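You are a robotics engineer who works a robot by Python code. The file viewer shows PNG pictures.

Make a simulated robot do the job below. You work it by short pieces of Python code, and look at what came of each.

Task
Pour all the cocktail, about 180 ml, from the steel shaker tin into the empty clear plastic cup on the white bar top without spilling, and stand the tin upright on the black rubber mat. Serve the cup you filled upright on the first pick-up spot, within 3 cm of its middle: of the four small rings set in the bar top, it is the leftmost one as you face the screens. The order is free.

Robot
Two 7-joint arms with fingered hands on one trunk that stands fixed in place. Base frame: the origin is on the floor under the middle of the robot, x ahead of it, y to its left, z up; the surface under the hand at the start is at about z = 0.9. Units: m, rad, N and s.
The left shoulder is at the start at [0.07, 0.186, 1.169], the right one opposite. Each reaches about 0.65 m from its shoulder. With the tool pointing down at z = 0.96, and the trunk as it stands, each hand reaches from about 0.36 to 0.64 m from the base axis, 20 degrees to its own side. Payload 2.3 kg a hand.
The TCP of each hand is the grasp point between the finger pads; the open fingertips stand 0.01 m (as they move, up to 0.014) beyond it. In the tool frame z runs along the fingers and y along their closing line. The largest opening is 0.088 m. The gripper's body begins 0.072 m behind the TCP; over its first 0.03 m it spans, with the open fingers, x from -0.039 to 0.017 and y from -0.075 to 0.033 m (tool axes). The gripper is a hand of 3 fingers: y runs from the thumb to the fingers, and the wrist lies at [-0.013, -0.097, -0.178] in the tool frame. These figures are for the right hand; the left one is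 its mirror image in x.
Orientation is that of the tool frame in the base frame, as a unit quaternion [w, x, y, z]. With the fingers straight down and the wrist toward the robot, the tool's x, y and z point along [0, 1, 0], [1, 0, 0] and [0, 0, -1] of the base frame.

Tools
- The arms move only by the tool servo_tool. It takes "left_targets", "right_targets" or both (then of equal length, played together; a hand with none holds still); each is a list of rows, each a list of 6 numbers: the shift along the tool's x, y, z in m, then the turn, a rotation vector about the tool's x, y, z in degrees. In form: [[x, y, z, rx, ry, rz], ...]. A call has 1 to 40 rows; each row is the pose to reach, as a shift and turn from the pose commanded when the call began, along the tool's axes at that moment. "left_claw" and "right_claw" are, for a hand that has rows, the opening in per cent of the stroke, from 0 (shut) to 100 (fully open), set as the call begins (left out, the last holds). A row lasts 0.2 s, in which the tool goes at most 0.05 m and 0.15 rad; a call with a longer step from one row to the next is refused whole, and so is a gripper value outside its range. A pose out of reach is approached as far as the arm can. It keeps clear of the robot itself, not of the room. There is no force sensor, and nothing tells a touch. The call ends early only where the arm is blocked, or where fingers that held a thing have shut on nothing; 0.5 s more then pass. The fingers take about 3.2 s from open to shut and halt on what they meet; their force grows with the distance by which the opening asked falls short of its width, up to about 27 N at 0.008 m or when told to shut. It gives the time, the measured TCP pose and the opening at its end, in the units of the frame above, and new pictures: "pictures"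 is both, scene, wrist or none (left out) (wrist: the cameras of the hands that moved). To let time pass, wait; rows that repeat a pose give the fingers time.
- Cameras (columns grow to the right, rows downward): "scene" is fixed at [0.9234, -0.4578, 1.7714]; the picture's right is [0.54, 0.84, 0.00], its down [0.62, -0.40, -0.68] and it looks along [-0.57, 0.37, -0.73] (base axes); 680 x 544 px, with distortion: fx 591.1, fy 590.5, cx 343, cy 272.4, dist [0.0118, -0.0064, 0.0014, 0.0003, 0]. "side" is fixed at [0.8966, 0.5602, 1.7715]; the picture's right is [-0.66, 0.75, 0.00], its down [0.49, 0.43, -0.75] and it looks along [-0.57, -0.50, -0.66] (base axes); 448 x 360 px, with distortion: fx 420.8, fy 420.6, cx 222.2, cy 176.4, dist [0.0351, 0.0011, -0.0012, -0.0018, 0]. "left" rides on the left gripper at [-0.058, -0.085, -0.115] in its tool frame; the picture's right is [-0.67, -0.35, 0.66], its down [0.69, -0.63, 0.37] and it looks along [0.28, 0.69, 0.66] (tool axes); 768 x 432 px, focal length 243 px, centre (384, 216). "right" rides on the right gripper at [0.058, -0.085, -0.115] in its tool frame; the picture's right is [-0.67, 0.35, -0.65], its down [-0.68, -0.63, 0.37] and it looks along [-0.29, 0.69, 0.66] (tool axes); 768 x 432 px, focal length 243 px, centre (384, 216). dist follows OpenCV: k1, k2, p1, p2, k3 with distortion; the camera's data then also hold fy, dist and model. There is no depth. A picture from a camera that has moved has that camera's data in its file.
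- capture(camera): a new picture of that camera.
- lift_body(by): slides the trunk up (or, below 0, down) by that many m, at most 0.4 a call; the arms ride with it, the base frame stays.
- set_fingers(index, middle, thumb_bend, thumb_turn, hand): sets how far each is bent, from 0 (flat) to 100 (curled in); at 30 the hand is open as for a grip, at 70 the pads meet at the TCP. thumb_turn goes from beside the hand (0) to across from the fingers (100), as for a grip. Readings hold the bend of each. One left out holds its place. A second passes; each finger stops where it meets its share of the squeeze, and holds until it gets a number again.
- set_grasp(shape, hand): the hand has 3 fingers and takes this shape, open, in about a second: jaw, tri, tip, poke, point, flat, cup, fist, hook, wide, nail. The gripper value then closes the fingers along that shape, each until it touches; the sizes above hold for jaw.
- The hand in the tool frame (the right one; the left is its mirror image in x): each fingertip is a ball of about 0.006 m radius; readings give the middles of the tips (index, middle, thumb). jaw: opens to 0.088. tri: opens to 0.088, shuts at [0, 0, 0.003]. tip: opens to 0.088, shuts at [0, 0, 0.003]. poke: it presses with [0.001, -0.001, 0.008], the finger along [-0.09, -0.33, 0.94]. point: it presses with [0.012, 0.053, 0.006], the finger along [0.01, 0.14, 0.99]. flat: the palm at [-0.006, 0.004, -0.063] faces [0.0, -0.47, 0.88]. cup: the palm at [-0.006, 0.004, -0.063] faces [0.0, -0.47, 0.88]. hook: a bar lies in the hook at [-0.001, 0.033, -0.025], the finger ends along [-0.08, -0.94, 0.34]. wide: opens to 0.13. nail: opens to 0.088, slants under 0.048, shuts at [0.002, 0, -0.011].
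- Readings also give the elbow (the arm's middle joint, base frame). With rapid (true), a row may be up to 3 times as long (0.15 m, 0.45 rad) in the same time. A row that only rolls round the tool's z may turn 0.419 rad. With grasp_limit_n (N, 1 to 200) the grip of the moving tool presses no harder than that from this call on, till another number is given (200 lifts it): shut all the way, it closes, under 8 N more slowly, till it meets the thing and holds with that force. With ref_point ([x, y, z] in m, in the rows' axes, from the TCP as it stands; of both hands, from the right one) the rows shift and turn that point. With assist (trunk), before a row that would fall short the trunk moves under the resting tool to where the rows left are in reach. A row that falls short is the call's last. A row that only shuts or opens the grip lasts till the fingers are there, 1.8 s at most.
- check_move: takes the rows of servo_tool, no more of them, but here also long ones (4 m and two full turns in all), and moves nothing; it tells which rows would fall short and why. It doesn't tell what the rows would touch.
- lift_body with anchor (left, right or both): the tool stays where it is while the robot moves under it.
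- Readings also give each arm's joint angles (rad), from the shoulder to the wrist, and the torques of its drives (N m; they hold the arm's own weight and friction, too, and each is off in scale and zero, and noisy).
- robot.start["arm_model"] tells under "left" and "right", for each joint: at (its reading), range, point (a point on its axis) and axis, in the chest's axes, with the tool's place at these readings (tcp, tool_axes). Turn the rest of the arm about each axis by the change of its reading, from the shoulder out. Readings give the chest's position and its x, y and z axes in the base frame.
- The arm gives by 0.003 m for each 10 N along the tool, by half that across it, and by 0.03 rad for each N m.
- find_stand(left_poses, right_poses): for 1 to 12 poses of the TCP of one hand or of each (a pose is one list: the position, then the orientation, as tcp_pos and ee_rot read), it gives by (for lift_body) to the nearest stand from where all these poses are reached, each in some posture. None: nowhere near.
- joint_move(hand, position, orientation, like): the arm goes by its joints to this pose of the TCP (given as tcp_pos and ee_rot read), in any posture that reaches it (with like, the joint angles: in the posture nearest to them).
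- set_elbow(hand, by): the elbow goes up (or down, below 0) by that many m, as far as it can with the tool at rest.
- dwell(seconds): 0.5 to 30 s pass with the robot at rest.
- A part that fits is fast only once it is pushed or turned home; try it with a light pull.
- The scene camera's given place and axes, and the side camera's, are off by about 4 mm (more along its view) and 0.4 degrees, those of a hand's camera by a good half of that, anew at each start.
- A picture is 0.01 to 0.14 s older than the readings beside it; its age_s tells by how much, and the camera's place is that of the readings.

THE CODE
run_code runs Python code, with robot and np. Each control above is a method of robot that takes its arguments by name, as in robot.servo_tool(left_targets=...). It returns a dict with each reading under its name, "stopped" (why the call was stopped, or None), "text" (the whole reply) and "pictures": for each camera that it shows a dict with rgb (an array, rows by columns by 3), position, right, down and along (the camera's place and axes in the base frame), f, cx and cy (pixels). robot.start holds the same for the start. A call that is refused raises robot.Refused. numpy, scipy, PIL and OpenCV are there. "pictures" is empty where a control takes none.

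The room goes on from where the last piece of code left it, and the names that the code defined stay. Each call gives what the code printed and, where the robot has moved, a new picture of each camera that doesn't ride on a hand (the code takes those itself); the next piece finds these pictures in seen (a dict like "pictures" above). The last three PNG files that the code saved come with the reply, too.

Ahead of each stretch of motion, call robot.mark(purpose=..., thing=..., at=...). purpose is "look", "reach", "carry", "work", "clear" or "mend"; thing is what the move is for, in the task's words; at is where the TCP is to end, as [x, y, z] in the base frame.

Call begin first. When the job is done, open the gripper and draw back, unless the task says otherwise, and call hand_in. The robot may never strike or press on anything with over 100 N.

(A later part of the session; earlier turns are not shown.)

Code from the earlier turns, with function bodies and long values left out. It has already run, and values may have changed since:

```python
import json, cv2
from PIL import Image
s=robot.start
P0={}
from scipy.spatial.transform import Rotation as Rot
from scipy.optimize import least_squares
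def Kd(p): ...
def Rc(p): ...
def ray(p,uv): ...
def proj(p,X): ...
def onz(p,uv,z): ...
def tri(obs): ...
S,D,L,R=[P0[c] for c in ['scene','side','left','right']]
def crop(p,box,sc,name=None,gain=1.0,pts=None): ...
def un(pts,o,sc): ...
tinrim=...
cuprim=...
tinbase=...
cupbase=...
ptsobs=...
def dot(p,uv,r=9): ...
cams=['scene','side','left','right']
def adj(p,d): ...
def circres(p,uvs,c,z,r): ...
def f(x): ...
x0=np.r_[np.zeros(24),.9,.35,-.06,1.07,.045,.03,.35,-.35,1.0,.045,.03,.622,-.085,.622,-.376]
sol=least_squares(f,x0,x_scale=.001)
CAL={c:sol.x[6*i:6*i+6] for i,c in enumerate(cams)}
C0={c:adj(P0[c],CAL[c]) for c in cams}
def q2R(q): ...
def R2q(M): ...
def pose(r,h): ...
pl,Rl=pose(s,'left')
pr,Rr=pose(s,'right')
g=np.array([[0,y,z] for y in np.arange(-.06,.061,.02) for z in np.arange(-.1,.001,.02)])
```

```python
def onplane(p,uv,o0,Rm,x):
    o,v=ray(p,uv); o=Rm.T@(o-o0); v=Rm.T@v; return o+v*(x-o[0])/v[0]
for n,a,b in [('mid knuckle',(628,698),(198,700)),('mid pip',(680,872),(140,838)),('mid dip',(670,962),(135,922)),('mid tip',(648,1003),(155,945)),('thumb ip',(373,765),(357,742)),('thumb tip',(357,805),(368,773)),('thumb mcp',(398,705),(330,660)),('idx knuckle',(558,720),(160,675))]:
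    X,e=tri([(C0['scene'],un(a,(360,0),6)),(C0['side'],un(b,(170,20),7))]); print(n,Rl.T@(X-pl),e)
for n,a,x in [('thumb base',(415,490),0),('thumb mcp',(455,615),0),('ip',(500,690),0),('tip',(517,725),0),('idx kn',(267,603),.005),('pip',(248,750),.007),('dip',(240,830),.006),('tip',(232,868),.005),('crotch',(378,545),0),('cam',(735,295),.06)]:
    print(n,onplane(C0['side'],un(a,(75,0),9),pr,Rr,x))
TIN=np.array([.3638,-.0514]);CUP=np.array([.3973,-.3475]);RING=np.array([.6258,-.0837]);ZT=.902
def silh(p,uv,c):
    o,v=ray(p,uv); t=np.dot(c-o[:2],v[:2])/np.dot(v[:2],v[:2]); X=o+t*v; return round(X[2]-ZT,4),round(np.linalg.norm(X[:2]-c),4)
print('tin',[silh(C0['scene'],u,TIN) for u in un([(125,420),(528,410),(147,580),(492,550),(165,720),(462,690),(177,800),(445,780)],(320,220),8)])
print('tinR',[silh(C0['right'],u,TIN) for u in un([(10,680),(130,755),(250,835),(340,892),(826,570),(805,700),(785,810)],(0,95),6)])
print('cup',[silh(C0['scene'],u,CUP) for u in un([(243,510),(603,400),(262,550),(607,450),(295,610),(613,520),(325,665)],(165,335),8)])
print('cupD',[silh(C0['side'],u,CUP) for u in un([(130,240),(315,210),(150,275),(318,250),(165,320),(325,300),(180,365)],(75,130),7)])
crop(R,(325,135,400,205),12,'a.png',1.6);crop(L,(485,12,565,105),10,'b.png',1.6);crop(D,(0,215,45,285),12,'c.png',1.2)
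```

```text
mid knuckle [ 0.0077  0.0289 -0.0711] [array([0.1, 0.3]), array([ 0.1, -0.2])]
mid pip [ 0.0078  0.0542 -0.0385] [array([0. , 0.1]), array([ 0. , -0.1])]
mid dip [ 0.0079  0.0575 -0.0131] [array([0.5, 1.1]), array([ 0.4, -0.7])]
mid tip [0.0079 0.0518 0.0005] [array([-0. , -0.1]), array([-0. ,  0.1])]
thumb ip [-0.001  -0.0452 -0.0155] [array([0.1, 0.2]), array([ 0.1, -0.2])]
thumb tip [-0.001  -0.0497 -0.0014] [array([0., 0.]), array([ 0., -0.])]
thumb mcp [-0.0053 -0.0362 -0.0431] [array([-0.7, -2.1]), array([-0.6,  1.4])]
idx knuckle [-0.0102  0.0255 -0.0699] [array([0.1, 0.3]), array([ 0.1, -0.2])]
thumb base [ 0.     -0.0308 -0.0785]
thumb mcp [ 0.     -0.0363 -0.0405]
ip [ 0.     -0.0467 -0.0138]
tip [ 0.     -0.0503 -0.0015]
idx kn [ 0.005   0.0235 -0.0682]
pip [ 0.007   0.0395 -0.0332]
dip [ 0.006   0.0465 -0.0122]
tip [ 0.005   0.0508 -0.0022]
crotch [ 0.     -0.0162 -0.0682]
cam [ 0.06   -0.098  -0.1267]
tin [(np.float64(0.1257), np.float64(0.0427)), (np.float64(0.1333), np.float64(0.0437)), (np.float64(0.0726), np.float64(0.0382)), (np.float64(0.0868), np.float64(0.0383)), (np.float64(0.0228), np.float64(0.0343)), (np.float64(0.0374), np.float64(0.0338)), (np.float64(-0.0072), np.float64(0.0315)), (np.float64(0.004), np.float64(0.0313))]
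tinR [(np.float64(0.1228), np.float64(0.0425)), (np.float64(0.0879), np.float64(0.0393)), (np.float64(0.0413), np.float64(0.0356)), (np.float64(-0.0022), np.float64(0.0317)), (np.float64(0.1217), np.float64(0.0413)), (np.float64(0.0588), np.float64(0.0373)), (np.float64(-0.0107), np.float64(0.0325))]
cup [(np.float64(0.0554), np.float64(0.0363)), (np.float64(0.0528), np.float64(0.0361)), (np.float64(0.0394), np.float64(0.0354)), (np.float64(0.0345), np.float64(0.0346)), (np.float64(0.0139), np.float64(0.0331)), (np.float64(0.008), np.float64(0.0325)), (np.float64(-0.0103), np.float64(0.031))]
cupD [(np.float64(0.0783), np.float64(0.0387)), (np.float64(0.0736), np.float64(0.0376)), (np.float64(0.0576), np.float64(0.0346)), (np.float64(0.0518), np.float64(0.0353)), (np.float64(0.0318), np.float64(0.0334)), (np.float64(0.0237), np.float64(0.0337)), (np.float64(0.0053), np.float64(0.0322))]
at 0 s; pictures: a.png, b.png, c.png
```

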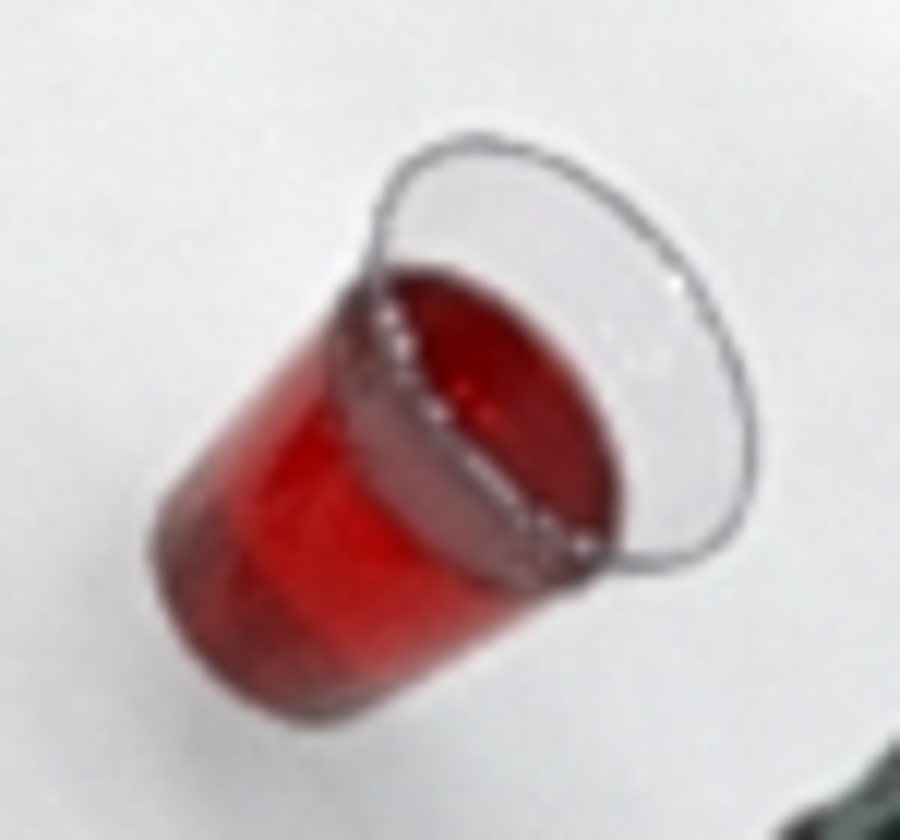

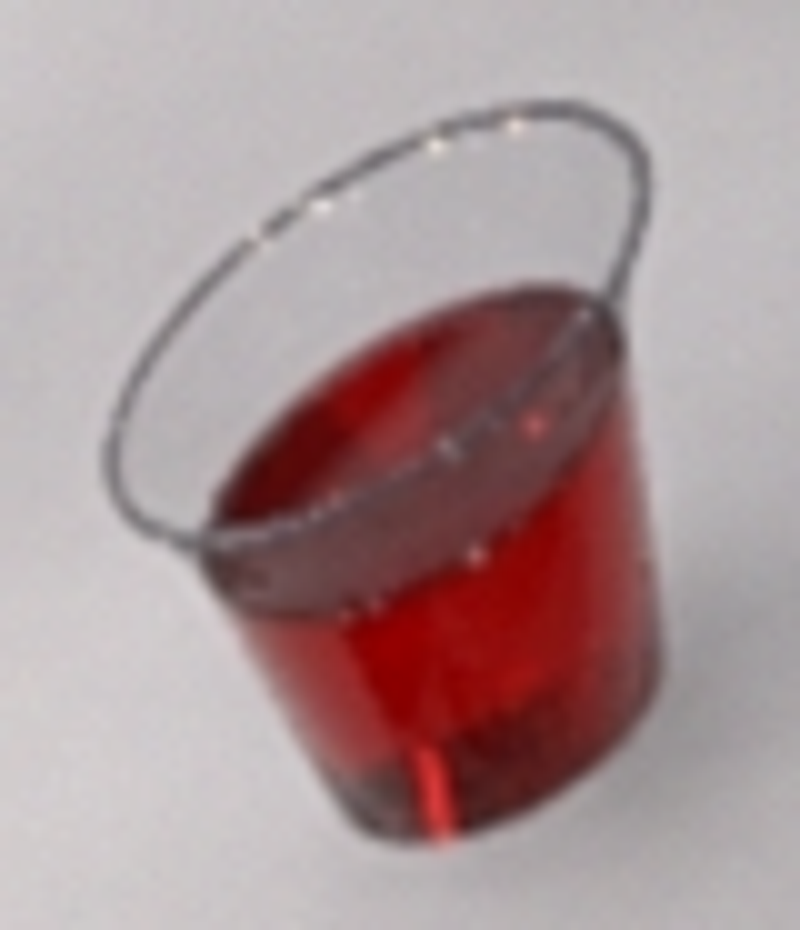

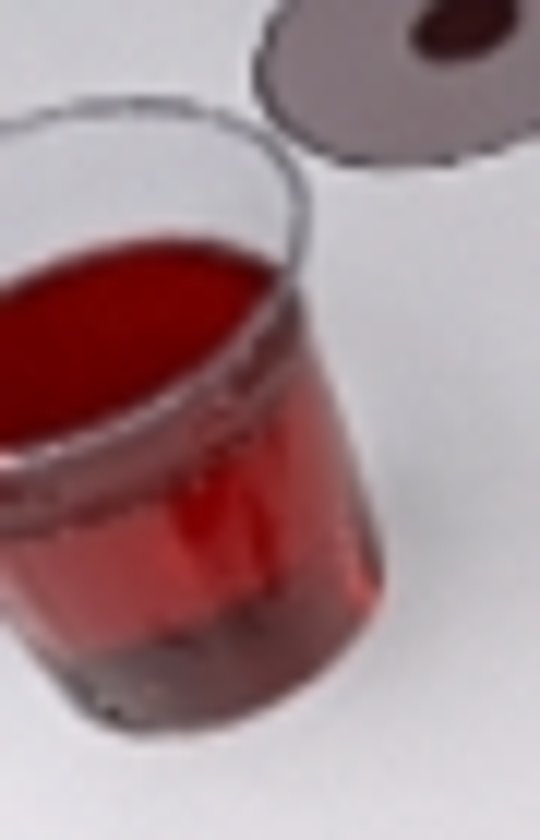

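```python
AM=s['arm_model']
CH=np.array(s['chest position']); CA=np.array(s['chest axes']).T
def fk(h,q,ch=None,ca=None):
    m=AM[h]; ch=CH if ch is None else ch; ca=CA if ca is None else ca
    Rm=np.eye(3); t=np.zeros(3); pts=[]
    for i in range(7):
        a=np.array(m['axis'][i]); a=a/np.linalg.norm(a); p=np.array(m['point'][i])
        pts.append(Rm@p+t)
        Ri=cv2.Rodrigues(a*(q[i]-m['at'][i]))[0]
        t=t+Rm@(p-Ri@p); Rm=Rm@Ri
    return ch+ca@(Rm@np.array(m['tcp'])+t), ca@Rm@np.array(m['tool_axes']).T, np.array(pts)@ca.T+ch
for h in ['left','right']: print(fk(h,s[h+'_joint angles'])[:2], s[h+'_tcp_pos'])
def side(h,az,pitch):
    az,pitch=np.radians([az,pitch]); z=np.array([np.cos(az)*np.cos(pitch),np.sin(az)*np.cos(pitch),-np.sin(pitch)])
    y=np.array([-np.sin(az),np.cos(az),0])*(1 if h=='left' else -1)
    return np.c_[np.cross(y,z),y,z]
def ik(h,p,Rm,q0,ch=None,w=.01):
    lo,hi=np.array(AM[h]['range']).T; q0=np.clip(q0,lo+1e-3,hi-1e-3)
    def f(q):
        a,b,_=fk(h,q,ch); return np.r_[(a-p)*5,Rot.from_matrix(b@Rm.T).as_rotvec(),w*(q-q0)]
    r=least_squares(f,q0,bounds=(lo,hi)); return r.x,np.linalg.norm(r.fun[:6])
def rows(p0,R0,poses):
    return [[float(v) for v in np.r_[R0.T@(p-p0),np.degrees(Rot.from_matrix(R0.T@M).as_rotvec())]] for p,M in poses]
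def slerp(A,B,t): return A@Rot.from_rotvec(Rot.from_matrix(A.T@B).as_rotvec()*t).as_matrix()
rng=np.random.default_rng(0)
def allik(h,p,Rm,n=25):
    lo,hi=np.array(AM[h]['range']).T; out=[]
    for i in range(n):
        q,e=ik(h,p,Rm,rng.uniform(lo,hi),w=.001)
        if e<.003: out.append(np.r_[q,fk(h,q)[2][3]])
    return np.array(sorted(out,key=lambda a:a[-1]))
np.set_printoptions(precision=3)
print(allik('left',np.r_[TIN,.972],side('left',-70,15)))
print(allik('right',np.r_[CUP,.948],side('right',20,20)))
print(allik('right',np.r_[RING,.948],side('right',50,20)))
print(robot.check_move(left_targets=rows(pl,Rl,[(np.r_[TIN,1.0]-.1*side('left',-70,15)[:,2],side('left',-70,15)),(np.r_[TIN,.972],side('left',-70,15))])))
print(robot.check_move(right_targets=rows(pr,Rr,[(np.r_[CUP,.96]-.08*side('right',20,20)[:,2],side('right',20,20)),(np.r_[CUP,.948],side('right',20,20)),(np.r_[RING,.948],side('right',50,20))])))
```

```text
(array([0.3894, 0.068 , 1.2533]), array([[-0.    ,  1.    ,  0.0033],
       [ 1.    ,  0.    , -0.0015],
       [-0.0015,  0.0033, -1.    ]])) [0.3942, 0.0666, 1.252]
(array([ 0.3684, -0.2578,  1.2447]), array([[ 0.0002,  1.    ,  0.0018],
       [ 1.    , -0.0002,  0.0023],
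       [ 0.0023,  0.0018, -1.    ]])) [0.3723, -0.2608, 1.2436]
[[-0.108  0.187  2.453  2.198 -0.211  0.656 -1.458  0.063  0.215  0.94 ]
 [-0.054  0.247  2.394  2.198  2.862 -0.676  1.817  0.074  0.227  0.942]
 [ 0.199  0.444  2.122  2.198 -0.477  0.802 -0.867  0.124  0.267  0.96 ]
 [ 0.94   0.557  1.345  2.198  2.561 -1.175  3.002  0.233  0.288  1.042]
 [ 0.94   0.557  1.345  2.198  2.561 -1.175  3.002  0.233  0.288  1.042]
 [ 1.019  0.538  1.263  2.198 -0.573  1.216 -0.073  0.243  0.285  1.053]
 [ 1.122  0.504  1.154  2.198 -0.558  1.271  0.019  0.255  0.278  1.068]
 [ 1.25   0.445  1.02   2.198  2.611 -1.341 -3.002  0.27   0.267  1.089]
 [ 1.3    0.414  0.967  2.198 -0.517  1.371  0.191  0.275  0.261  1.097]
 [ 1.321  0.401  0.945  2.198  2.631 -1.383 -2.928  0.277  0.259  1.101]
 [ 1.343  0.386  0.921  2.198  2.639 -1.396 -2.904  0.279  0.256  1.105]
 [ 1.49   0.26   0.762  2.198 -0.439  1.488  0.418  0.292  0.23   1.133]
 [ 1.512  0.237  0.737  2.198 -0.427  1.502  0.449  0.294  0.225  1.138]
 [ 1.802 -0.221  0.403  2.198 -0.16   1.674  1.003  0.29   0.127  1.198]
 [ 1.872 -0.401  0.31   2.198 -0.048  1.695  1.208  0.274  0.091  1.209]]
[[-0.307  0.103 -2.566  2.134 -2.687 -0.631  1.17   0.019 -0.221  0.947]
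 [-0.307  0.103 -2.566  2.134 -2.687 -0.631  1.17   0.019 -0.221  0.947]
 [ 2.561  2.471  0.276  2.136  2.862 -0.561  2.404 -0.008 -0.332  1.009]
 [ 1.038 -0.401 -1.19   2.134 -2.674 -1.526 -0.387  0.253 -0.116  1.05 ]
 [ 1.039 -0.401 -1.189  2.134  0.468  1.526  2.753  0.253 -0.116  1.05 ]
 [ 1.039 -0.401 -1.189  2.134  0.468  1.526  2.753  0.253 -0.116  1.05 ]
 [ 2.453  2.124  0.131  2.135 -0.569  0.723 -0.157  0.012 -0.382  1.063]
 [ 2.423  1.767 -0.068  2.135 -0.671  0.948  0.263  0.056 -0.409  1.118]
 [ 1.472 -0.108 -0.747  2.135  0.178  1.703  2.236  0.295 -0.176  1.129]
 [-0.308  1.524  2.566  2.135 -0.675  1.052  0.417  0.081 -0.413  1.14 ]
 [ 2.967  1.609 -0.716  2.135  2.466 -1.059 -2.715  0.082 -0.413  1.142]
 [ 0.297  1.543  1.944  2.135 -0.674  1.071  0.444  0.085 -0.413  1.144]
 [ 0.516  1.545  1.72   2.135  2.467 -1.075 -2.692  0.086 -0.413  1.145]
 [ 0.69   1.545  1.544  2.135 -0.673  1.078  0.454  0.087 -0.413  1.145]
 [ 0.73   1.545  1.503  2.135  2.468 -1.079 -2.687  0.087 -0.413  1.146]
 [ 0.801  1.545  1.431  2.135  2.468 -1.08  -2.685  0.088 -0.413  1.146]
 [ 1.004  1.544  1.225  2.135 -0.673  1.083  0.462  0.088 -0.413  1.147]
 [ 2.045  1.153 -0.072  2.135 -0.597  1.343  0.833  0.161 -0.395  1.189]
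 [ 2.012  1.002 -0.138  2.135 -0.545  1.431  0.972  0.188 -0.38   1.199]]
[[ 0.754 -0.352 -2.566  0.968 -2.754 -0.487  0.279  0.233 -0.118  1.022]
 [ 0.794 -0.401 -2.426  0.968  0.38   0.512 -2.993  0.236 -0.11   1.029]
 [ 0.794 -0.401 -2.426  0.968 -2.762 -0.513  0.149  0.236 -0.11   1.029]
 [ 0.85   0.286  2.26   0.968 -0.148  0.33  -0.813  0.247 -0.233  1.031]
 [ 0.969  0.354  1.958  0.969  2.862 -0.361  2.743  0.257 -0.245  1.05 ]
 [ 0.974  0.356  1.947  0.969 -0.282  0.362 -0.386  0.257 -0.245  1.05 ]
 [ 0.995  0.363  1.897  0.969  2.843 -0.369  2.818  0.259 -0.246  1.054]
 [ 1.057  0.378  1.757  0.969 -0.335  0.388 -0.16   0.264 -0.249  1.063]
 [ 1.277  0.365  1.262  0.969 -0.388  0.469  0.343  0.279 -0.247  1.097]
 [ 1.351  0.336  1.085  0.969 -0.384  0.5    0.505  0.284 -0.242  1.109]
 [ 1.39   0.314  0.987  0.969 -0.377  0.518  0.594  0.287 -0.238  1.115]
 [ 1.42   0.294  0.908  0.969  2.772 -0.531 -2.477  0.289 -0.234  1.12 ]
 [ 1.505  0.21   0.651  0.969  2.809 -0.575 -2.25   0.294 -0.219  1.135]
 [ 1.518  0.193  0.606  0.969 -0.324  0.583  0.931  0.295 -0.216  1.137]
 [ 1.525  0.183  0.582  0.969 -0.319  0.587  0.952  0.295 -0.215  1.138]
 [ 1.526  0.182  0.577  0.969  2.823 -0.588 -2.185  0.295 -0.214  1.139]
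 [ 1.544  0.152  0.505  0.969 -0.304  0.599  1.02   0.296 -0.209  1.142]
 [ 1.564  0.113  0.415  0.969 -0.284  0.612  1.099  0.297 -0.202  1.145]
 [ 1.567  0.104  0.396  0.969  2.862 -0.616 -2.024  0.298 -0.2    1.146]
 [ 1.567  0.104  0.395  0.969  2.862 -0.616 -2.024  0.298 -0.2    1.146]
 [ 1.585  0.057  0.294  0.969 -0.254  0.63   1.206  0.298 -0.192  1.149]
 [ 1.604 -0.138 -0.099  0.969 -0.141  0.672  1.549  0.297 -0.156  1.153]]
{'stopped': None, 'text': 'left hand would fall short: row 1, 2 (row 1: joint 4 at its end (1 is at the shoulder); short by 0.106 m and 0.611 rad; another posture of the arm reaches the last pose; with assist the robot looks for a place from which the rows are in reach)\nleft fingertips at the last pose, as now bent (base frame): [[0.41, -0.038, 0.977], [0.41, -0.035, 0.964], [0.316, -0.07, 0.973]]', 'left hand would fall short': 'row 1, 2 (row 1: joint 4 at its end (1 is at the shoulder); short by 0.106 m and 0.611 rad; another posture of the arm reaches the last pose; with assist the robot looks for a place from which the rows are in reach)', 'left fingertips at the last pose, as now bent (base frame)': [[0.41, -0.038, 0.977], [0.41, -0.035, 0.964], [0.316, -0.07, 0.973]], 'pictures': {}}
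{'stopped': None, 'text': 'right hand would fall short: row 1, 2, 3 (row 1: joint 2, 5 at its end (1 is at the shoulder); short by 0.016 m and 0.105 rad; another posture of the arm reaches the last pose; with assist the robot looks for a place from which the rows are in reach)\nright fingertips at the last pose, as now bent (base frame): [[0.666, -0.111, 0.953], [0.664, -0.115, 0.94], [0.589, -0.05, 0.948]]', 'right hand would fall short': 'row 1, 2, 3 (row 1: joint 2, 5 at its end (1 is at the shoulder); short by 0.016 m and 0.105 rad; another posture of the arm reaches the last pose; with assist the robot looks for a place from which the rows are in reach)', 'right fingertips at the last pose, as now bent (base frame)': [[0.666, -0.111, 0.953], [0.664, -0.115, 0.94], [0.589, -0.05, 0.948]], 'pictures': {}}
at 0 s; pictures: scene, side
```

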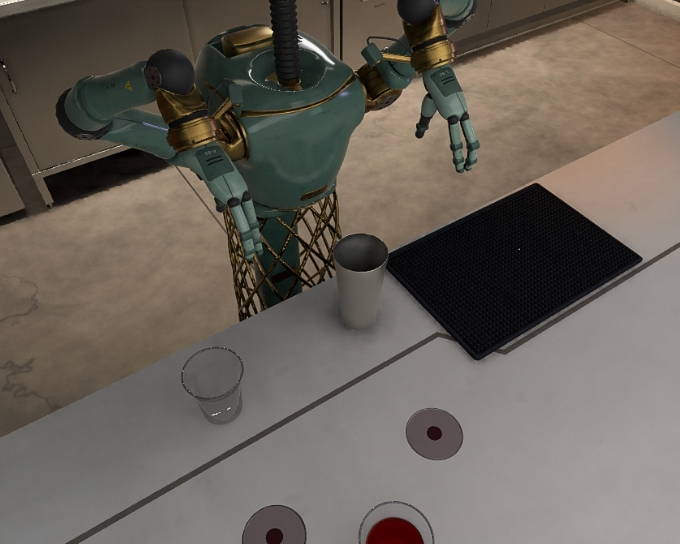

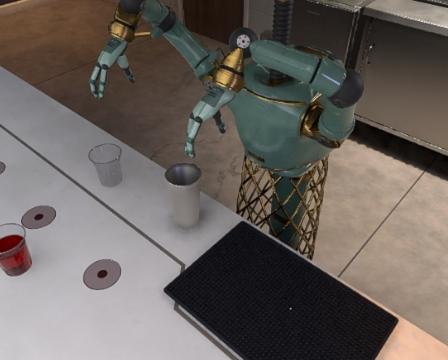

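```python
def handpts(h,p,M,wide=True):
    w=.022 if wide else 0
    P=np.array([[0,-.05-w,-.005,.008],[0,-.036-w*.6,-.041,.011],[0,-.03,-.07,.014],[.005,.05+w,-.005,.008],[-.009,.05+w,-.005,.008],[-.008,.054+w*.6,-.038,.01],[-.008,.028,-.07,.012],[.01,.025,-.07,.012],[-.008,0,-.085,.025],[-.01,-.025,-.1,.025],[-.013,-.052,-.12,.038],[-.013,-.075,-.149,.034],[-.013,-.097,-.178,.034],[.06,-.095,-.124,.02]])
    if h=='left': P[:,0]*=-1
    return np.c_[p+P[:,:3]@M.T,P[:,3]]
def armpts(h,q,ch=None,wide=True):
    p,M,J=fk(h,q,ch)
    return np.r_[handpts(h,p,M,wide),[np.r_[J[3]+(J[5]-J[3])*t,.04] for t in np.linspace(0,.85,6)]]
def dcone(P,c,H,r0,r1):
    hh=np.clip(P[:,2]-ZT,0,H); dr=np.linalg.norm(P[:,:2]-c,axis=1)-(r0+(r1-r0)*hh/H); dz=np.maximum(P[:,2]-ZT-H,0)
    return (np.where(dz>0,np.hypot(np.maximum(dr,0),dz),dr)-P[:,3]).min()
def show(h,qa,qb,n=11):
    for t in np.linspace(0,1,n):
        q=np.array(qa)*(1-t)+np.array(qb)*t; p,M,J=fk(h,q); A=armpts(h,q)
        print(' %.1f'%t,p,'wrist',J[5],'elbow',J[3],'tin %.3f cup %.3f tab %.3f'%(dcone(A,TIN,.175,.032,.046),dcone(A,CUP,.107,.032,.047),(A[:,2]-A[:,3]).min()-ZT))
for az in [-80,-90,-100,-110]:
    M=side('left',az,15); g=np.r_[TIN,.972]
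    q,e=ik('left',g,M,np.array([.9,.6,1.4,2.1,-.58,1.17,-.14])); q2,e2=ik('left',g-.1*M[:,2]+[0,0,.02],M,q); print(az,q,e,q2,e2)
    if az in(-90,-100): show('left',s['left_joint angles'],q2)
for az in [35,50,65]:
    M=side('right',az,20); g=np.r_[CUP,.948]
    q,e=ik('right',g,M,np.array([.9,1.2,1.3,2.,-.6,1.,.4])); q2,e2=ik('right',g-.1*M[:,2]+[0,0,.02],M,q); print(az,q,e,q2,e2)
    show('right',s['right_joint angles'],q2)
```

```text
-80 [ 0.988  0.665  1.368  2.162 -0.582  0.861 -0.106] 7.014768015395717e-05 [ 1.07   1.203  1.403  2.457 -0.603  0.599 -0.037] 0.0001142197536316649
-90 [ 1.036  0.73   1.392  2.078 -0.626  0.544 -0.032] 0.00015961752814716294 [ 1.041  1.202  1.568  2.25  -0.689  0.203  0.104] 0.00020167661209945123
 0.0 [0.389 0.068 1.253] wrist [0.292 0.081 1.431] elbow [0.189 0.25  1.354] tin 0.191 cup 0.437 tab 0.348
 0.1 [0.444 0.078 1.231] wrist [0.323 0.098 1.392] elbow [0.212 0.268 1.329] tin 0.159 cup 0.420 tab 0.317
 0.2 [0.489 0.085 1.208] wrist [0.346 0.115 1.349] elbow [0.229 0.285 1.301] tin 0.140 cup 0.406 tab 0.287
 0.3 [0.52  0.09  1.185] wrist [0.361 0.131 1.304] elbow [0.24  0.302 1.27 ] tin 0.130 cup 0.396 tab 0.260
 0.4 [0.538 0.09  1.164] wrist [0.368 0.146 1.259] elbow [0.244 0.318 1.239] tin 0.124 cup 0.388 tab 0.236
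 0.5 [0.541 0.087 1.142] wrist [0.367 0.161 1.214] elbow [0.242 0.333 1.209] tin 0.114 cup 0.377 tab 0.213
 0.6 [0.529 0.08  1.119] wrist [0.358 0.175 1.173] elbow [0.234 0.347 1.181] tin 0.095 cup 0.365 tab 0.192
 0.7 [0.504 0.072 1.096] wrist [0.342 0.188 1.134] elbow [0.22  0.36  1.157] tin 0.072 cup 0.352 tab 0.170
 0.8 [0.467 0.062 1.071] wrist [0.321 0.2   1.101] elbow [0.202 0.372 1.137] tin 0.052 cup 0.344 tab 0.149
 0.9 [0.419 0.052 1.045] wrist [0.296 0.211 1.073] elbow [0.181 0.382 1.123] tin 0.049 cup 0.344 tab 0.121
 1.0 [0.364 0.045 1.018] wrist [0.267 0.22  1.052] elbow [0.159 0.392 1.115] tin 0.074 cup 0.343 tab 0.096
-100 [ 0.98   0.752  1.54   1.951 -0.657  0.188 -0.035] 0.0003145726763814722 [ 0.938  1.107  1.804  2.004 -0.526 -0.178 -0.065] 0.00017217432125246144
 0.0 [0.389 0.068 1.253] wrist [0.292 0.081 1.431] elbow [0.189 0.25  1.354] tin 0.191 cup 0.437 tab 0.348
 0.1 [0.445 0.064 1.237] wrist [0.324 0.097 1.396] elbow [0.214 0.266 1.329] tin 0.160 cup 0.415 tab 0.323
 0.2 [0.491 0.061 1.222] wrist [0.349 0.113 1.357] elbow [0.233 0.281 1.3  ] tin 0.143 cup 0.396 tab 0.301
 0.3 [0.524 0.059 1.208] wrist [0.367 0.129 1.316] elbow [0.245 0.296 1.268] tin 0.135 cup 0.384 tab 0.283
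 0.4 [0.544 0.057 1.193] wrist [0.379 0.145 1.273] elbow [0.251 0.31  1.236] tin 0.131 cup 0.376 tab 0.266
 0.5 [0.548 0.055 1.177] wrist [0.384 0.161 1.23 ] elbow [0.25  0.324 1.204] tin 0.121 cup 0.367 tab 0.248
 0.6 [0.538 0.052 1.157] wrist [0.381 0.177 1.188] elbow [0.243 0.337 1.174] tin 0.102 cup 0.358 tab 0.228
 0.7 [0.515 0.049 1.131] wrist [0.373 0.192 1.148] elbow [0.23  0.35  1.148] tin 0.075 cup 0.348 tab 0.202
 0.8 [0.48  0.045 1.099] wrist [0.358 0.206 1.112] elbow [0.213 0.361 1.127] tin 0.050 cup 0.342 tab 0.166
 0.9 [0.435 0.042 1.061] wrist [0.339 0.22  1.079] elbow [0.193 0.372 1.11 ] tin 0.048 cup 0.345 tab 0.131
 1.0 [0.381 0.044 1.018] wrist [0.316 0.233 1.052] elbow [0.171 0.381 1.1  ] tin 0.074 cup 0.331 tab 0.096
-110 [ 1.615  0.495  0.734  1.788 -1.582  0.599  1.297] 0.00089005055083633 [ 1.944  0.609  0.402  1.719 -1.939  0.836  1.798] 0.00020600411426060554
35 [ 0.916  1.633  1.324  1.97  -1.068  0.729  0.765] 0.00025721277944941337 [ 0.773  2.052  1.379  2.05  -1.554  0.694  1.288] 0.0002931248920997949
 0.0 [ 0.368 -0.258  1.245] wrist [ 0.271 -0.271  1.422] elbow [ 0.11  -0.358  1.315] tin 0.234 cup 0.237 tab 0.340
 0.1 [ 0.409 -0.242  1.197] wrist [ 0.31  -0.29   1.368] elbow [ 0.133 -0.373  1.284] tin 0.185 cup 0.198 tab 0.291
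 0.2 [ 0.437 -0.232  1.151] wrist [ 0.333 -0.31   1.308] elbow [ 0.143 -0.386  1.251] tin 0.146 cup 0.155 tab 0.243
 0.3 [ 0.453 -0.231  1.108] wrist [ 0.341 -0.328  1.246] elbow [ 0.142 -0.397  1.218] tin 0.124 cup 0.120 tab 0.198
 0.4 [ 0.459 -0.239  1.069] wrist [ 0.334 -0.346  1.188] elbow [ 0.13  -0.406  1.19 ] tin 0.122 cup 0.089 tab 0.155
 0.5 [ 0.455 -0.258  1.034] wrist [ 0.314 -0.363  1.136] elbow [ 0.11  -0.412  1.17 ] tin 0.134 cup 0.045 tab 0.117
 0.6 [ 0.441 -0.286  1.006] wrist [ 0.283 -0.378  1.094] elbow [ 0.084 -0.415  1.16 ] tin 0.154 cup 0.009 tab 0.086
 0.7 [ 0.417 -0.318  0.987] wrist [ 0.244 -0.392  1.064] elbow [ 0.057 -0.415  1.162] tin 0.179 cup -0.017 tab 0.065
 0.8 [ 0.387 -0.352  0.98 ] wrist [ 0.202 -0.404  1.047] elbow [ 0.033 -0.412  1.174] tin 0.207 cup 0.014 tab 0.058
 0.9 [ 0.353 -0.381  0.985] wrist [ 0.161 -0.413  1.043] elbow [ 0.015 -0.407  1.197] tin 0.235 cup 0.040 tab 0.065
 1.0 [ 0.32  -0.401  1.002] wrist [ 0.124 -0.42   1.051] elbow [ 0.006 -0.399  1.226] tin 0.259 cup 0.066 tab 0.085
50 [ 0.875  1.624  1.403  1.726 -1.768  0.581  1.402] 0.0008111310260288425 [ 0.673  1.906  1.537  1.631 -2.166  0.794  1.915] 0.00025091859488611556
 0.0 [ 0.368 -0.258  1.245] wrist [ 0.271 -0.271  1.422] elbow [ 0.11  -0.358  1.315] tin 0.234 cup 0.237 tab 0.340
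 0.1 [ 0.423 -0.253  1.208] wrist [ 0.312 -0.293  1.374] elbow [ 0.135 -0.371  1.287] tin 0.192 cup 0.202 tab 0.299
 0.2 [ 0.465 -0.257  1.17 ] wrist [ 0.34  -0.316  1.318] elbow [ 0.148 -0.383  1.255] tin 0.167 cup 0.161 tab 0.258
 0.3 [ 0.494 -0.272  1.13 ] wrist [ 0.353 -0.34   1.259] elbow [ 0.151 -0.393  1.223] tin 0.161 cup 0.122 tab 0.217
 0.4 [ 0.508 -0.296  1.09 ] wrist [ 0.352 -0.364  1.2  ] elbow [ 0.142 -0.402  1.195] tin 0.174 cup 0.084 tab 0.178
 0.5 [ 0.506 -0.328  1.054] wrist [ 0.336 -0.388  1.147] elbow [ 0.126 -0.408  1.174] tin 0.199 cup 0.044 tab 0.143
 0.6 [ 0.489 -0.361  1.024] wrist [ 0.308 -0.412  1.101] elbow [ 0.104 -0.412  1.162] tin 0.224 cup 0.006 tab 0.112
 0.7 [ 0.459 -0.391  1.004] wrist [ 0.271 -0.434  1.068] elbow [ 0.081 -0.415  1.16 ] tin 0.246 cup -0.044 tab 0.091
 0.8 [ 0.421 -0.413  0.994] wrist [ 0.23  -0.454  1.048] elbow [ 0.059 -0.415  1.168] tin 0.265 cup -0.020 tab 0.081
 0.9 [ 0.379 -0.423  0.994] wrist [ 0.189 -0.473  1.043] elbow [ 0.043 -0.413  1.186] tin 0.278 cup 0.024 tab 0.081
 1.0 [ 0.337 -0.419  1.002] wrist [ 0.152 -0.489  1.051] elbow [ 0.035 -0.409  1.209] tin 0.288 cup 0.066 tab 0.085
65 [ 1.108  1.525  1.219  1.404 -2.424  0.748  2.006] 0.000983732251822829 [ 1.117  1.644  1.322  1.08  -2.743  1.074  2.4  ] 0.00021627175373853172
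 0.0 [ 0.368 -0.258  1.245] wrist [ 0.271 -0.271  1.422] elbow [ 0.11  -0.358  1.315] tin 0.234 cup 0.237 tab 0.340
 0.1 [ 0.436 -0.269  1.234] wrist [ 0.308 -0.297  1.389] elbow [ 0.131 -0.368  1.294] tin 0.212 cup 0.217 tab 0.318
 0.2 [ 0.492 -0.292  1.221] wrist [ 0.337 -0.325  1.347] elbow [ 0.146 -0.377  1.269] tin 0.214 cup 0.194 tab 0.298
 0.3 [ 0.532 -0.324  1.204] wrist [ 0.356 -0.354  1.3  ] elbow [ 0.154 -0.385  1.244] tin 0.233 cup 0.175 tab 0.276
 0.4 [ 0.555 -0.361  1.183] wrist [ 0.365 -0.384  1.25 ] elbow [ 0.154 -0.393  1.219] tin 0.259 cup 0.156 tab 0.251
 0.5 [ 0.559 -0.394  1.158] wrist [ 0.361 -0.414  1.2  ] elbow [ 0.149 -0.399  1.197] tin 0.280 cup 0.133 tab 0.224
 0.6 [ 0.546 -0.42   1.129] wrist [ 0.345 -0.444  1.152] elbow [ 0.138 -0.404  1.178] tin 0.288 cup 0.103 tab 0.195
 0.7 [ 0.518 -0.436  1.098] wrist [ 0.319 -0.472  1.111] elbow [ 0.123 -0.409  1.165] tin 0.300 cup 0.066 tab 0.164
 0.8 [ 0.477 -0.441  1.064] wrist [ 0.283 -0.499  1.079] elbow [ 0.106 -0.412  1.157] tin 0.301 cup 0.028 tab 0.134
 0.9 [ 0.424 -0.439  1.031] wrist [ 0.242 -0.524  1.059] elbow [ 0.088 -0.414  1.156] tin 0.303 cup 0.013 tab 0.108
 1.0 [ 0.358 -0.433  1.002] wrist [ 0.197 -0.547  1.051] elbow [ 0.072 -0.415  1.161] tin 0.314 cup 0.066 tab 0.085
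at 0 s; pictures: none, as the robot has not moved
```

```python
from math import comb
def bez(P,t):
    n=len(P)-1; return sum(comb(n,i)*t**i*(1-t)**(n-i)*np.array(P[i],float) for i in range(n+1))
def sm(t): t=np.clip(t,0,1); return t*t*(3-2*t)
def sample(fn,dp=.035,dr=.125,ru=3,rd=4):
    ts=np.linspace(0,1,401); Q=[fn(t) for t in ts]
    d=[max(np.linalg.norm(b[0]-a[0])/dp,Rot.from_matrix(a[1].T@b[1]).magnitude()/dr)+1e-9 for a,b in zip(Q,Q[1:])]
    c=np.r_[0,np.cumsum(d)]; n=1
    while True:
        v=np.array([min(1,(i+.6)/ru,(n-i-.4)/rd) for i in range(n)])
        if v.sum()>=c[-1]: break
        n+=1
    return [fn(np.interp(x,c,ts)) for x in np.cumsum(v)/v.sum()*c[-1]]
def report(h,path,cup=CUP,wide=True):
    sh=np.array([.069,.186 if h=='left' else -.186,1.169])
    for p,M in path:
        A=handpts(h,p,M,wide); print(p,'wr',A[-2,:3],'d %.3f'%np.linalg.norm(A[-2,:3]-sh),'tin %.3f cup %.3f tab %.3f'%(dcone(A,TIN,.175,.032,.046),dcone(A,cup,.107,.032,.047),(A[:,2]-A[:,3]).min()-ZT))
for az in [45,55,65]:
    MG=side('right',az,20); G=np.r_[CUP,.948]+.002*-MG[:,2]
    fn=lambda t:(bez([pr,pr+[.02,-.1,-.07],G-.19*MG[:,2],G-.02*MG[:,2]],t),slerp(Rr,MG,1-(1-min(t/.85,1))**1.5))
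    path=sample(fn)
    M2=side('right',58,20); G2=np.r_[RING,.949]
    rest=[(G,MG),(G+[0,0,.04],MG),(G2+[0,0,.04],M2),(G2,M2),(G2-.1*M2[:,2],M2),(np.array([.45,-.33,1.05]),M2)]
    print(az,len(path),robot.check_move(right_targets=rows(pr,Rr,path+rest))['text'])
    if az==55: report('right',path)
```

```text
45 17 every row is in reach
right fingertips at the last pose, as now bent (base frame): [[0.494, -0.351, 1.055], [0.492, -0.355, 1.042], [0.408, -0.301, 1.05]]
55 17 right hand would fall short: row 20, 21, 22, 23 (row 20: joint 1 at its end (1 is at the shoulder); short by 0.253 m and 0.035 rad; another posture of the arm reaches the last pose; with assist the robot looks for a place from which the rows are in reach)
right fingertips at the last pose, as now bent (base frame): [[0.494, -0.351, 1.055], [0.492, -0.355, 1.042], [0.408, -0.301, 1.05]]
[ 0.373 -0.264  1.241] wr [ 0.275 -0.28   1.419] d 0.337 tin 0.235 cup 0.233 tab 0.336
[ 0.374 -0.272  1.235] wr [ 0.273 -0.296  1.41 ] d 0.334 tin 0.235 cup 0.226 tab 0.329
[ 0.375 -0.286  1.225] wr [ 0.267 -0.321  1.393] d 0.328 tin 0.235 cup 0.215 tab 0.316
[ 0.375 -0.303  1.211] wr [ 0.26  -0.349  1.371] d 0.323 tin 0.236 cup 0.201 tab 0.301
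[ 0.373 -0.32   1.195] wr [ 0.25  -0.377  1.346] d 0.318 tin 0.240 cup 0.185 tab 0.284
[ 0.37  -0.338  1.177] wr [ 0.24  -0.404  1.318] d 0.315 tin 0.244 cup 0.167 tab 0.265
[ 0.366 -0.355  1.158] wr [ 0.228 -0.43   1.287] d 0.314 tin 0.251 cup 0.147 tab 0.245
[ 0.361 -0.372  1.137] wr [ 0.215 -0.453  1.253] d 0.316 tin 0.259 cup 0.125 tab 0.224
[ 0.356 -0.389  1.113] wr [ 0.202 -0.473  1.216] d 0.320 tin 0.268 cup 0.105 tab 0.201
[ 0.351 -0.403  1.088] wr [ 0.19  -0.49   1.176] d 0.328 tin 0.278 cup 0.086 tab 0.176
[ 0.347 -0.414  1.059] wr [ 0.179 -0.502  1.133] d 0.337 tin 0.288 cup 0.072 tab 0.147
[ 0.346 -0.419  1.026] wr [ 0.173 -0.506  1.086] d 0.346 tin 0.291 cup 0.062 tab 0.112
[ 0.353 -0.411  0.995] wr [ 0.175 -0.496  1.045] d 0.350 tin 0.283 cup 0.054 tab 0.078
[ 0.365 -0.394  0.974] wr [ 0.187 -0.479  1.022] d 0.348 tin 0.265 cup 0.042 tab 0.057
[ 0.376 -0.378  0.963] wr [ 0.198 -0.463  1.011] d 0.344 tin 0.249 cup 0.033 tab 0.046
[ 0.383 -0.368  0.957] wr [ 0.205 -0.453  1.006] d 0.341 tin 0.238 cup 0.028 tab 0.041
[ 0.385 -0.364  0.956] wr [ 0.207 -0.449  1.004] d 0.340 tin 0.234 cup 0.025 tab 0.039
65 16 every row is in reach
right fingertips at the last pose, as now bent (base frame): [[0.494, -0.351, 1.055], [0.492, -0.355, 1.042], [0.408, -0.301, 1.05]]
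at 0 s; pictures: scene, side
```

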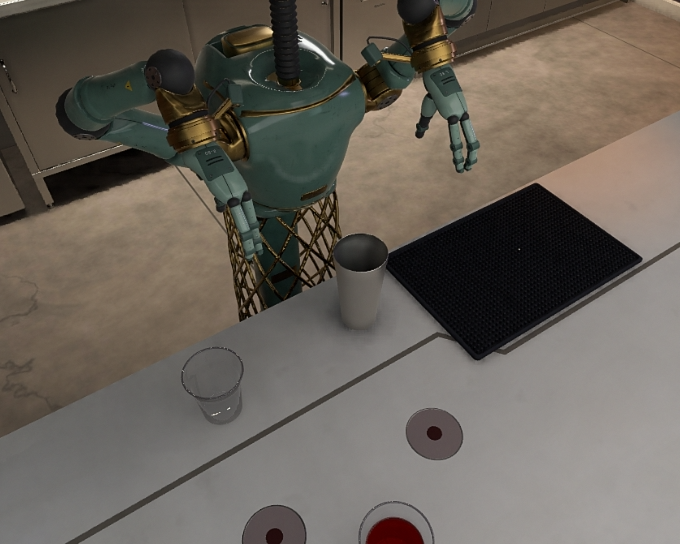

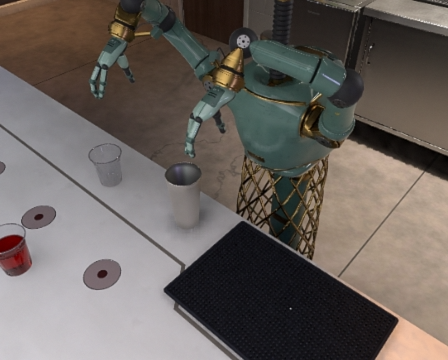

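```python
def first(t): return t.split('\n')[0][:150]
def rpath(az,p1=(.02,-.1,-.07),back=.19):
    MG=side('right',az,20); G=np.r_[CUP,.948]
    fn=lambda t:(bez([pr,pr+p1,G-back*MG[:,2],G-.02*MG[:,2]],t),slerp(Rr,MG,1-(1-min(t/.85,1))**1.5))
    M2=side('right',58,20); G2=np.r_[RING,.949]
    return sample(fn),[(G,MG),(G+[0,0,.04],MG),(G2+[0,0,.04],M2),(G2,M2),(G2-.1*M2[:,2],M2),(np.array([.45,-.33,1.05]),M2)]
for p1 in [(.02,-.1,-.07),(0,-.04,-.12),(.08,-.08,-.08)]:
  for az in [30,35,40,45,50,55,60,65,70,75]:
    a,b=rpath(az,p1); print(p1,az,first(robot.check_move(right_targets=rows(pr,Rr,a+b))['text']))
def simq(h,q,path,verbose=True):
    for p,M in path:
        p0,M0,_=fk(h,q); n=int(max(np.linalg.norm(p-p0)/.02,Rot.from_matrix(M0.T@M).magnitude()/.08))+1
        for i in range(1,n+1): q,e=ik(h,p0+(p-p0)*i/n,slerp(M0,M,i/n),q)
        if verbose: print(q,'%.3f'%e,fk(h,q)[2][3])
    return q
for az in [40,65]:
    a,b=rpath(az); print(az); simq('right',np.array(s['right_joint angles']),a[2::2]+b)
```

```text
(0.02, -0.1, -0.07) 30 right hand would fall short: row 21, 22, 23, 24 (row 21: joint 1, 5 at its end (1 is at the shoulder); short by 0.25 m and 0.367 rad; another posture 
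(0.02, -0.1, -0.07) 35 right hand would fall short: row 24 (row 24: joint 5 at its end (1 is at the shoulder); short by 0.026 m and 0.0 rad; another posture of the arm reach
(0.02, -0.1, -0.07) 40 right hand would fall short: row 24 (row 24: joint 5 at its end (1 is at the shoulder); short by 0.028 m and 0.0 rad; another posture of the arm reach
(0.02, -0.1, -0.07) 45 every row is in reach
(0.02, -0.1, -0.07) 50 every row is in reach
(0.02, -0.1, -0.07) 55 right hand would fall short: row 20, 21, 22, 23 (row 20: joint 1 at its end (1 is at the shoulder); short by 0.252 m and 0.035 rad; another posture of
(0.02, -0.1, -0.07) 60 right hand would fall short: row 20, 21, 22, 23 (row 20: joint 1 at its end (1 is at the shoulder); short by 0.258 m and 0.035 rad; another posture of
(0.02, -0.1, -0.07) 65 every row is in reach
(0.02, -0.1, -0.07) 70 every row is in reach
(0.02, -0.1, -0.07) 75 every row is in reach
(0, -0.04, -0.12) 30 right hand would fall short: row 21, 22, 23, 24 (row 21: joint 1, 5 at its end (1 is at the shoulder); short by 0.25 m and 0.367 rad; another posture 
(0, -0.04, -0.12) 35 right hand would fall short: row 24 (row 24: joint 5 at its end (1 is at the shoulder); short by 0.026 m and 0.0 rad; another posture of the arm reach
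(0, -0.04, -0.12) 40 right hand would fall short: row 24 (row 24: joint 5 at its end (1 is at the shoulder); short by 0.027 m and 0.0 rad; another posture of the arm reach
(0, -0.04, -0.12) 45 every row is in reach
(0, -0.04, -0.12) 50 every row is in reach
(0, -0.04, -0.12) 55 right hand would fall short: row 20, 21, 22, 23 (row 20: joint 1 at its end (1 is at the shoulder); short by 0.252 m and 0.035 rad; another posture of
(0, -0.04, -0.12) 60 right hand would fall short: row 19, 20, 21, 22 (row 19: joint 1 at its end (1 is at the shoulder); short by 0.26 m and 0.035 rad; another posture of 
(0, -0.04, -0.12) 65 right hand would fall short: row 19, 20, 21, 22 (row 19: joint 1 at its end (1 is at the shoulder); short by 0.268 m and 0.087 rad; another posture of
(0, -0.04, -0.12) 70 every row is in reach
(0, -0.04, -0.12) 75 every row is in reach
(0.08, -0.08, -0.08) 30 right hand would fall short: row 21, 22, 23, 24 (row 21: joint 1, 5 at its end (1 is at the shoulder); short by 0.25 m and 0.367 rad; another posture 
(0.08, -0.08, -0.08) 35 right hand would fall short: row 24 (row 24: joint 5 at its end (1 is at the shoulder); short by 0.026 m and 0.0 rad; another posture of the arm reach
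(0.08, -0.08, -0.08) 40 right hand would fall short: row 24 (row 24: joint 5 at its end (1 is at the shoulder); short by 0.028 m and 0.0 rad; another posture of the arm reach
(0.08, -0.08, -0.08) 45 every row is in reach
(0.08, -0.08, -0.08) 50 every row is in reach
(0.08, -0.08, -0.08) 55 right hand would fall short: row 20, 21, 22, 23 (row 20: joint 1 at its end (1 is at the shoulder); short by 0.251 m and 0.035 rad; another posture of
(0.08, -0.08, -0.08) 60 right hand would fall short: row 19, 20, 21, 22 (row 19: joint 1 at its end (1 is at the shoulder); short by 0.26 m and 0.035 rad; another posture of 
(0.08, -0.08, -0.08) 65 every row is in reach
(0.08, -0.08, -0.08) 70 every row is in reach
(0.08, -0.08, -0.08) 75 every row is in reach
40
[ 2.967  1.135  0.866  1.707 -1.264 -1.441  0.625] 0.000 [ 0.103 -0.385  1.276]
[ 2.967  1.444  0.932  1.839 -1.426 -1.452  0.748] 0.000 [ 0.091 -0.41   1.212]
[ 2.965  1.778  1.009  1.952 -1.574 -1.481  0.803] 0.000 [ 0.076 -0.413  1.138]
[ 2.926  2.108  1.109  2.021 -1.674 -1.472  0.78 ] 0.000 [ 0.058 -0.392  1.069]
[ 2.883  2.415  1.172  2.029 -1.718 -1.395  0.697] 0.000 [ 0.038 -0.353  1.014]
[ 2.557  2.566  1.08   1.974 -1.552 -0.925  0.598] 0.000 [-0.022 -0.327  1.011]
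[ 2.497  2.566  0.785  1.92  -1.523 -0.564  0.534] 0.000 [-0.028 -0.324  1.012]
[ 2.585  2.565  0.638  1.909 -1.684 -0.488  0.63 ] 0.000 [-0.012 -0.322  1.002]
[ 2.66   2.566  0.535  1.897 -1.833 -0.449  0.736] 0.000 [ 0.001 -0.32   0.994]
[ 2.667  2.543  0.636  2.023 -1.966 -0.582  0.951] 0.000 [ 0.003 -0.326  0.998]
[ 2.967  2.566 -0.137  2.069 -2.862 -0.315  1.636] 1.002 [ 0.058 -0.307  0.973]
[ 2.967  2.566 -0.171  1.999 -2.862 -0.276  1.618] 0.995 [ 0.058 -0.307  0.973]
[ 2.967  2.566 -0.035  2.018 -2.702 -0.333  1.486] 0.657 [ 0.059 -0.309  0.975]
[ 0.856  1.649  1.931  1.712 -2.862  0.263  2.567] 0.004 [ 0.077 -0.415  1.172]
65
[ 2.967  1.145  0.827  1.647 -1.202 -1.426  0.535] 0.000 [ 0.104 -0.387  1.274]
[ 2.967  1.459  0.849  1.665 -1.284 -1.416  0.525] 0.000 [ 0.092 -0.411  1.208]
[ 2.963  1.759  0.884  1.608 -1.333 -1.42   0.439] 0.000 [ 0.079 -0.413  1.14 ]
[ 2.95   1.997  0.9    1.454 -1.311 -1.403  0.284] 0.000 [ 0.068 -0.401  1.089]
[ 2.967  2.172  0.825  1.233 -1.214 -1.35   0.087] 0.000 [ 0.065 -0.384  1.052]
[ 2.967  2.314  0.677  1.232 -1.159 -1.203 -0.016] 0.000 [ 0.062 -0.364  1.023]
[ 2.967  2.388  0.603  1.334 -1.204 -1.1    0.006] 0.000 [ 0.061 -0.351  1.009]
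[ 2.967  2.426  0.541  1.403 -1.235 -1.02   0.032] 0.000 [ 0.06  -0.344  1.002]
[ 2.916  2.354  0.597  1.533 -1.244 -1.003  0.196] 0.000 [ 0.054 -0.357  1.015]
[ 2.967  2.566 -0.137  2.069 -2.862 -0.315  1.636] 1.002 [ 0.058 -0.307  0.973]
[ 2.967  2.566 -0.171  1.999 -2.862 -0.276  1.618] 0.995 [ 0.058 -0.307  0.973]
[ 2.967  2.566 -0.035  2.018 -2.702 -0.333  1.486] 0.657 [ 0.059 -0.309  0.975]
[ 0.856  1.649  1.931  1.712 -2.862  0.263  2.567] 0.004 [ 0.077 -0.415  1.172]
at 0 s; pictures: scene, side
```

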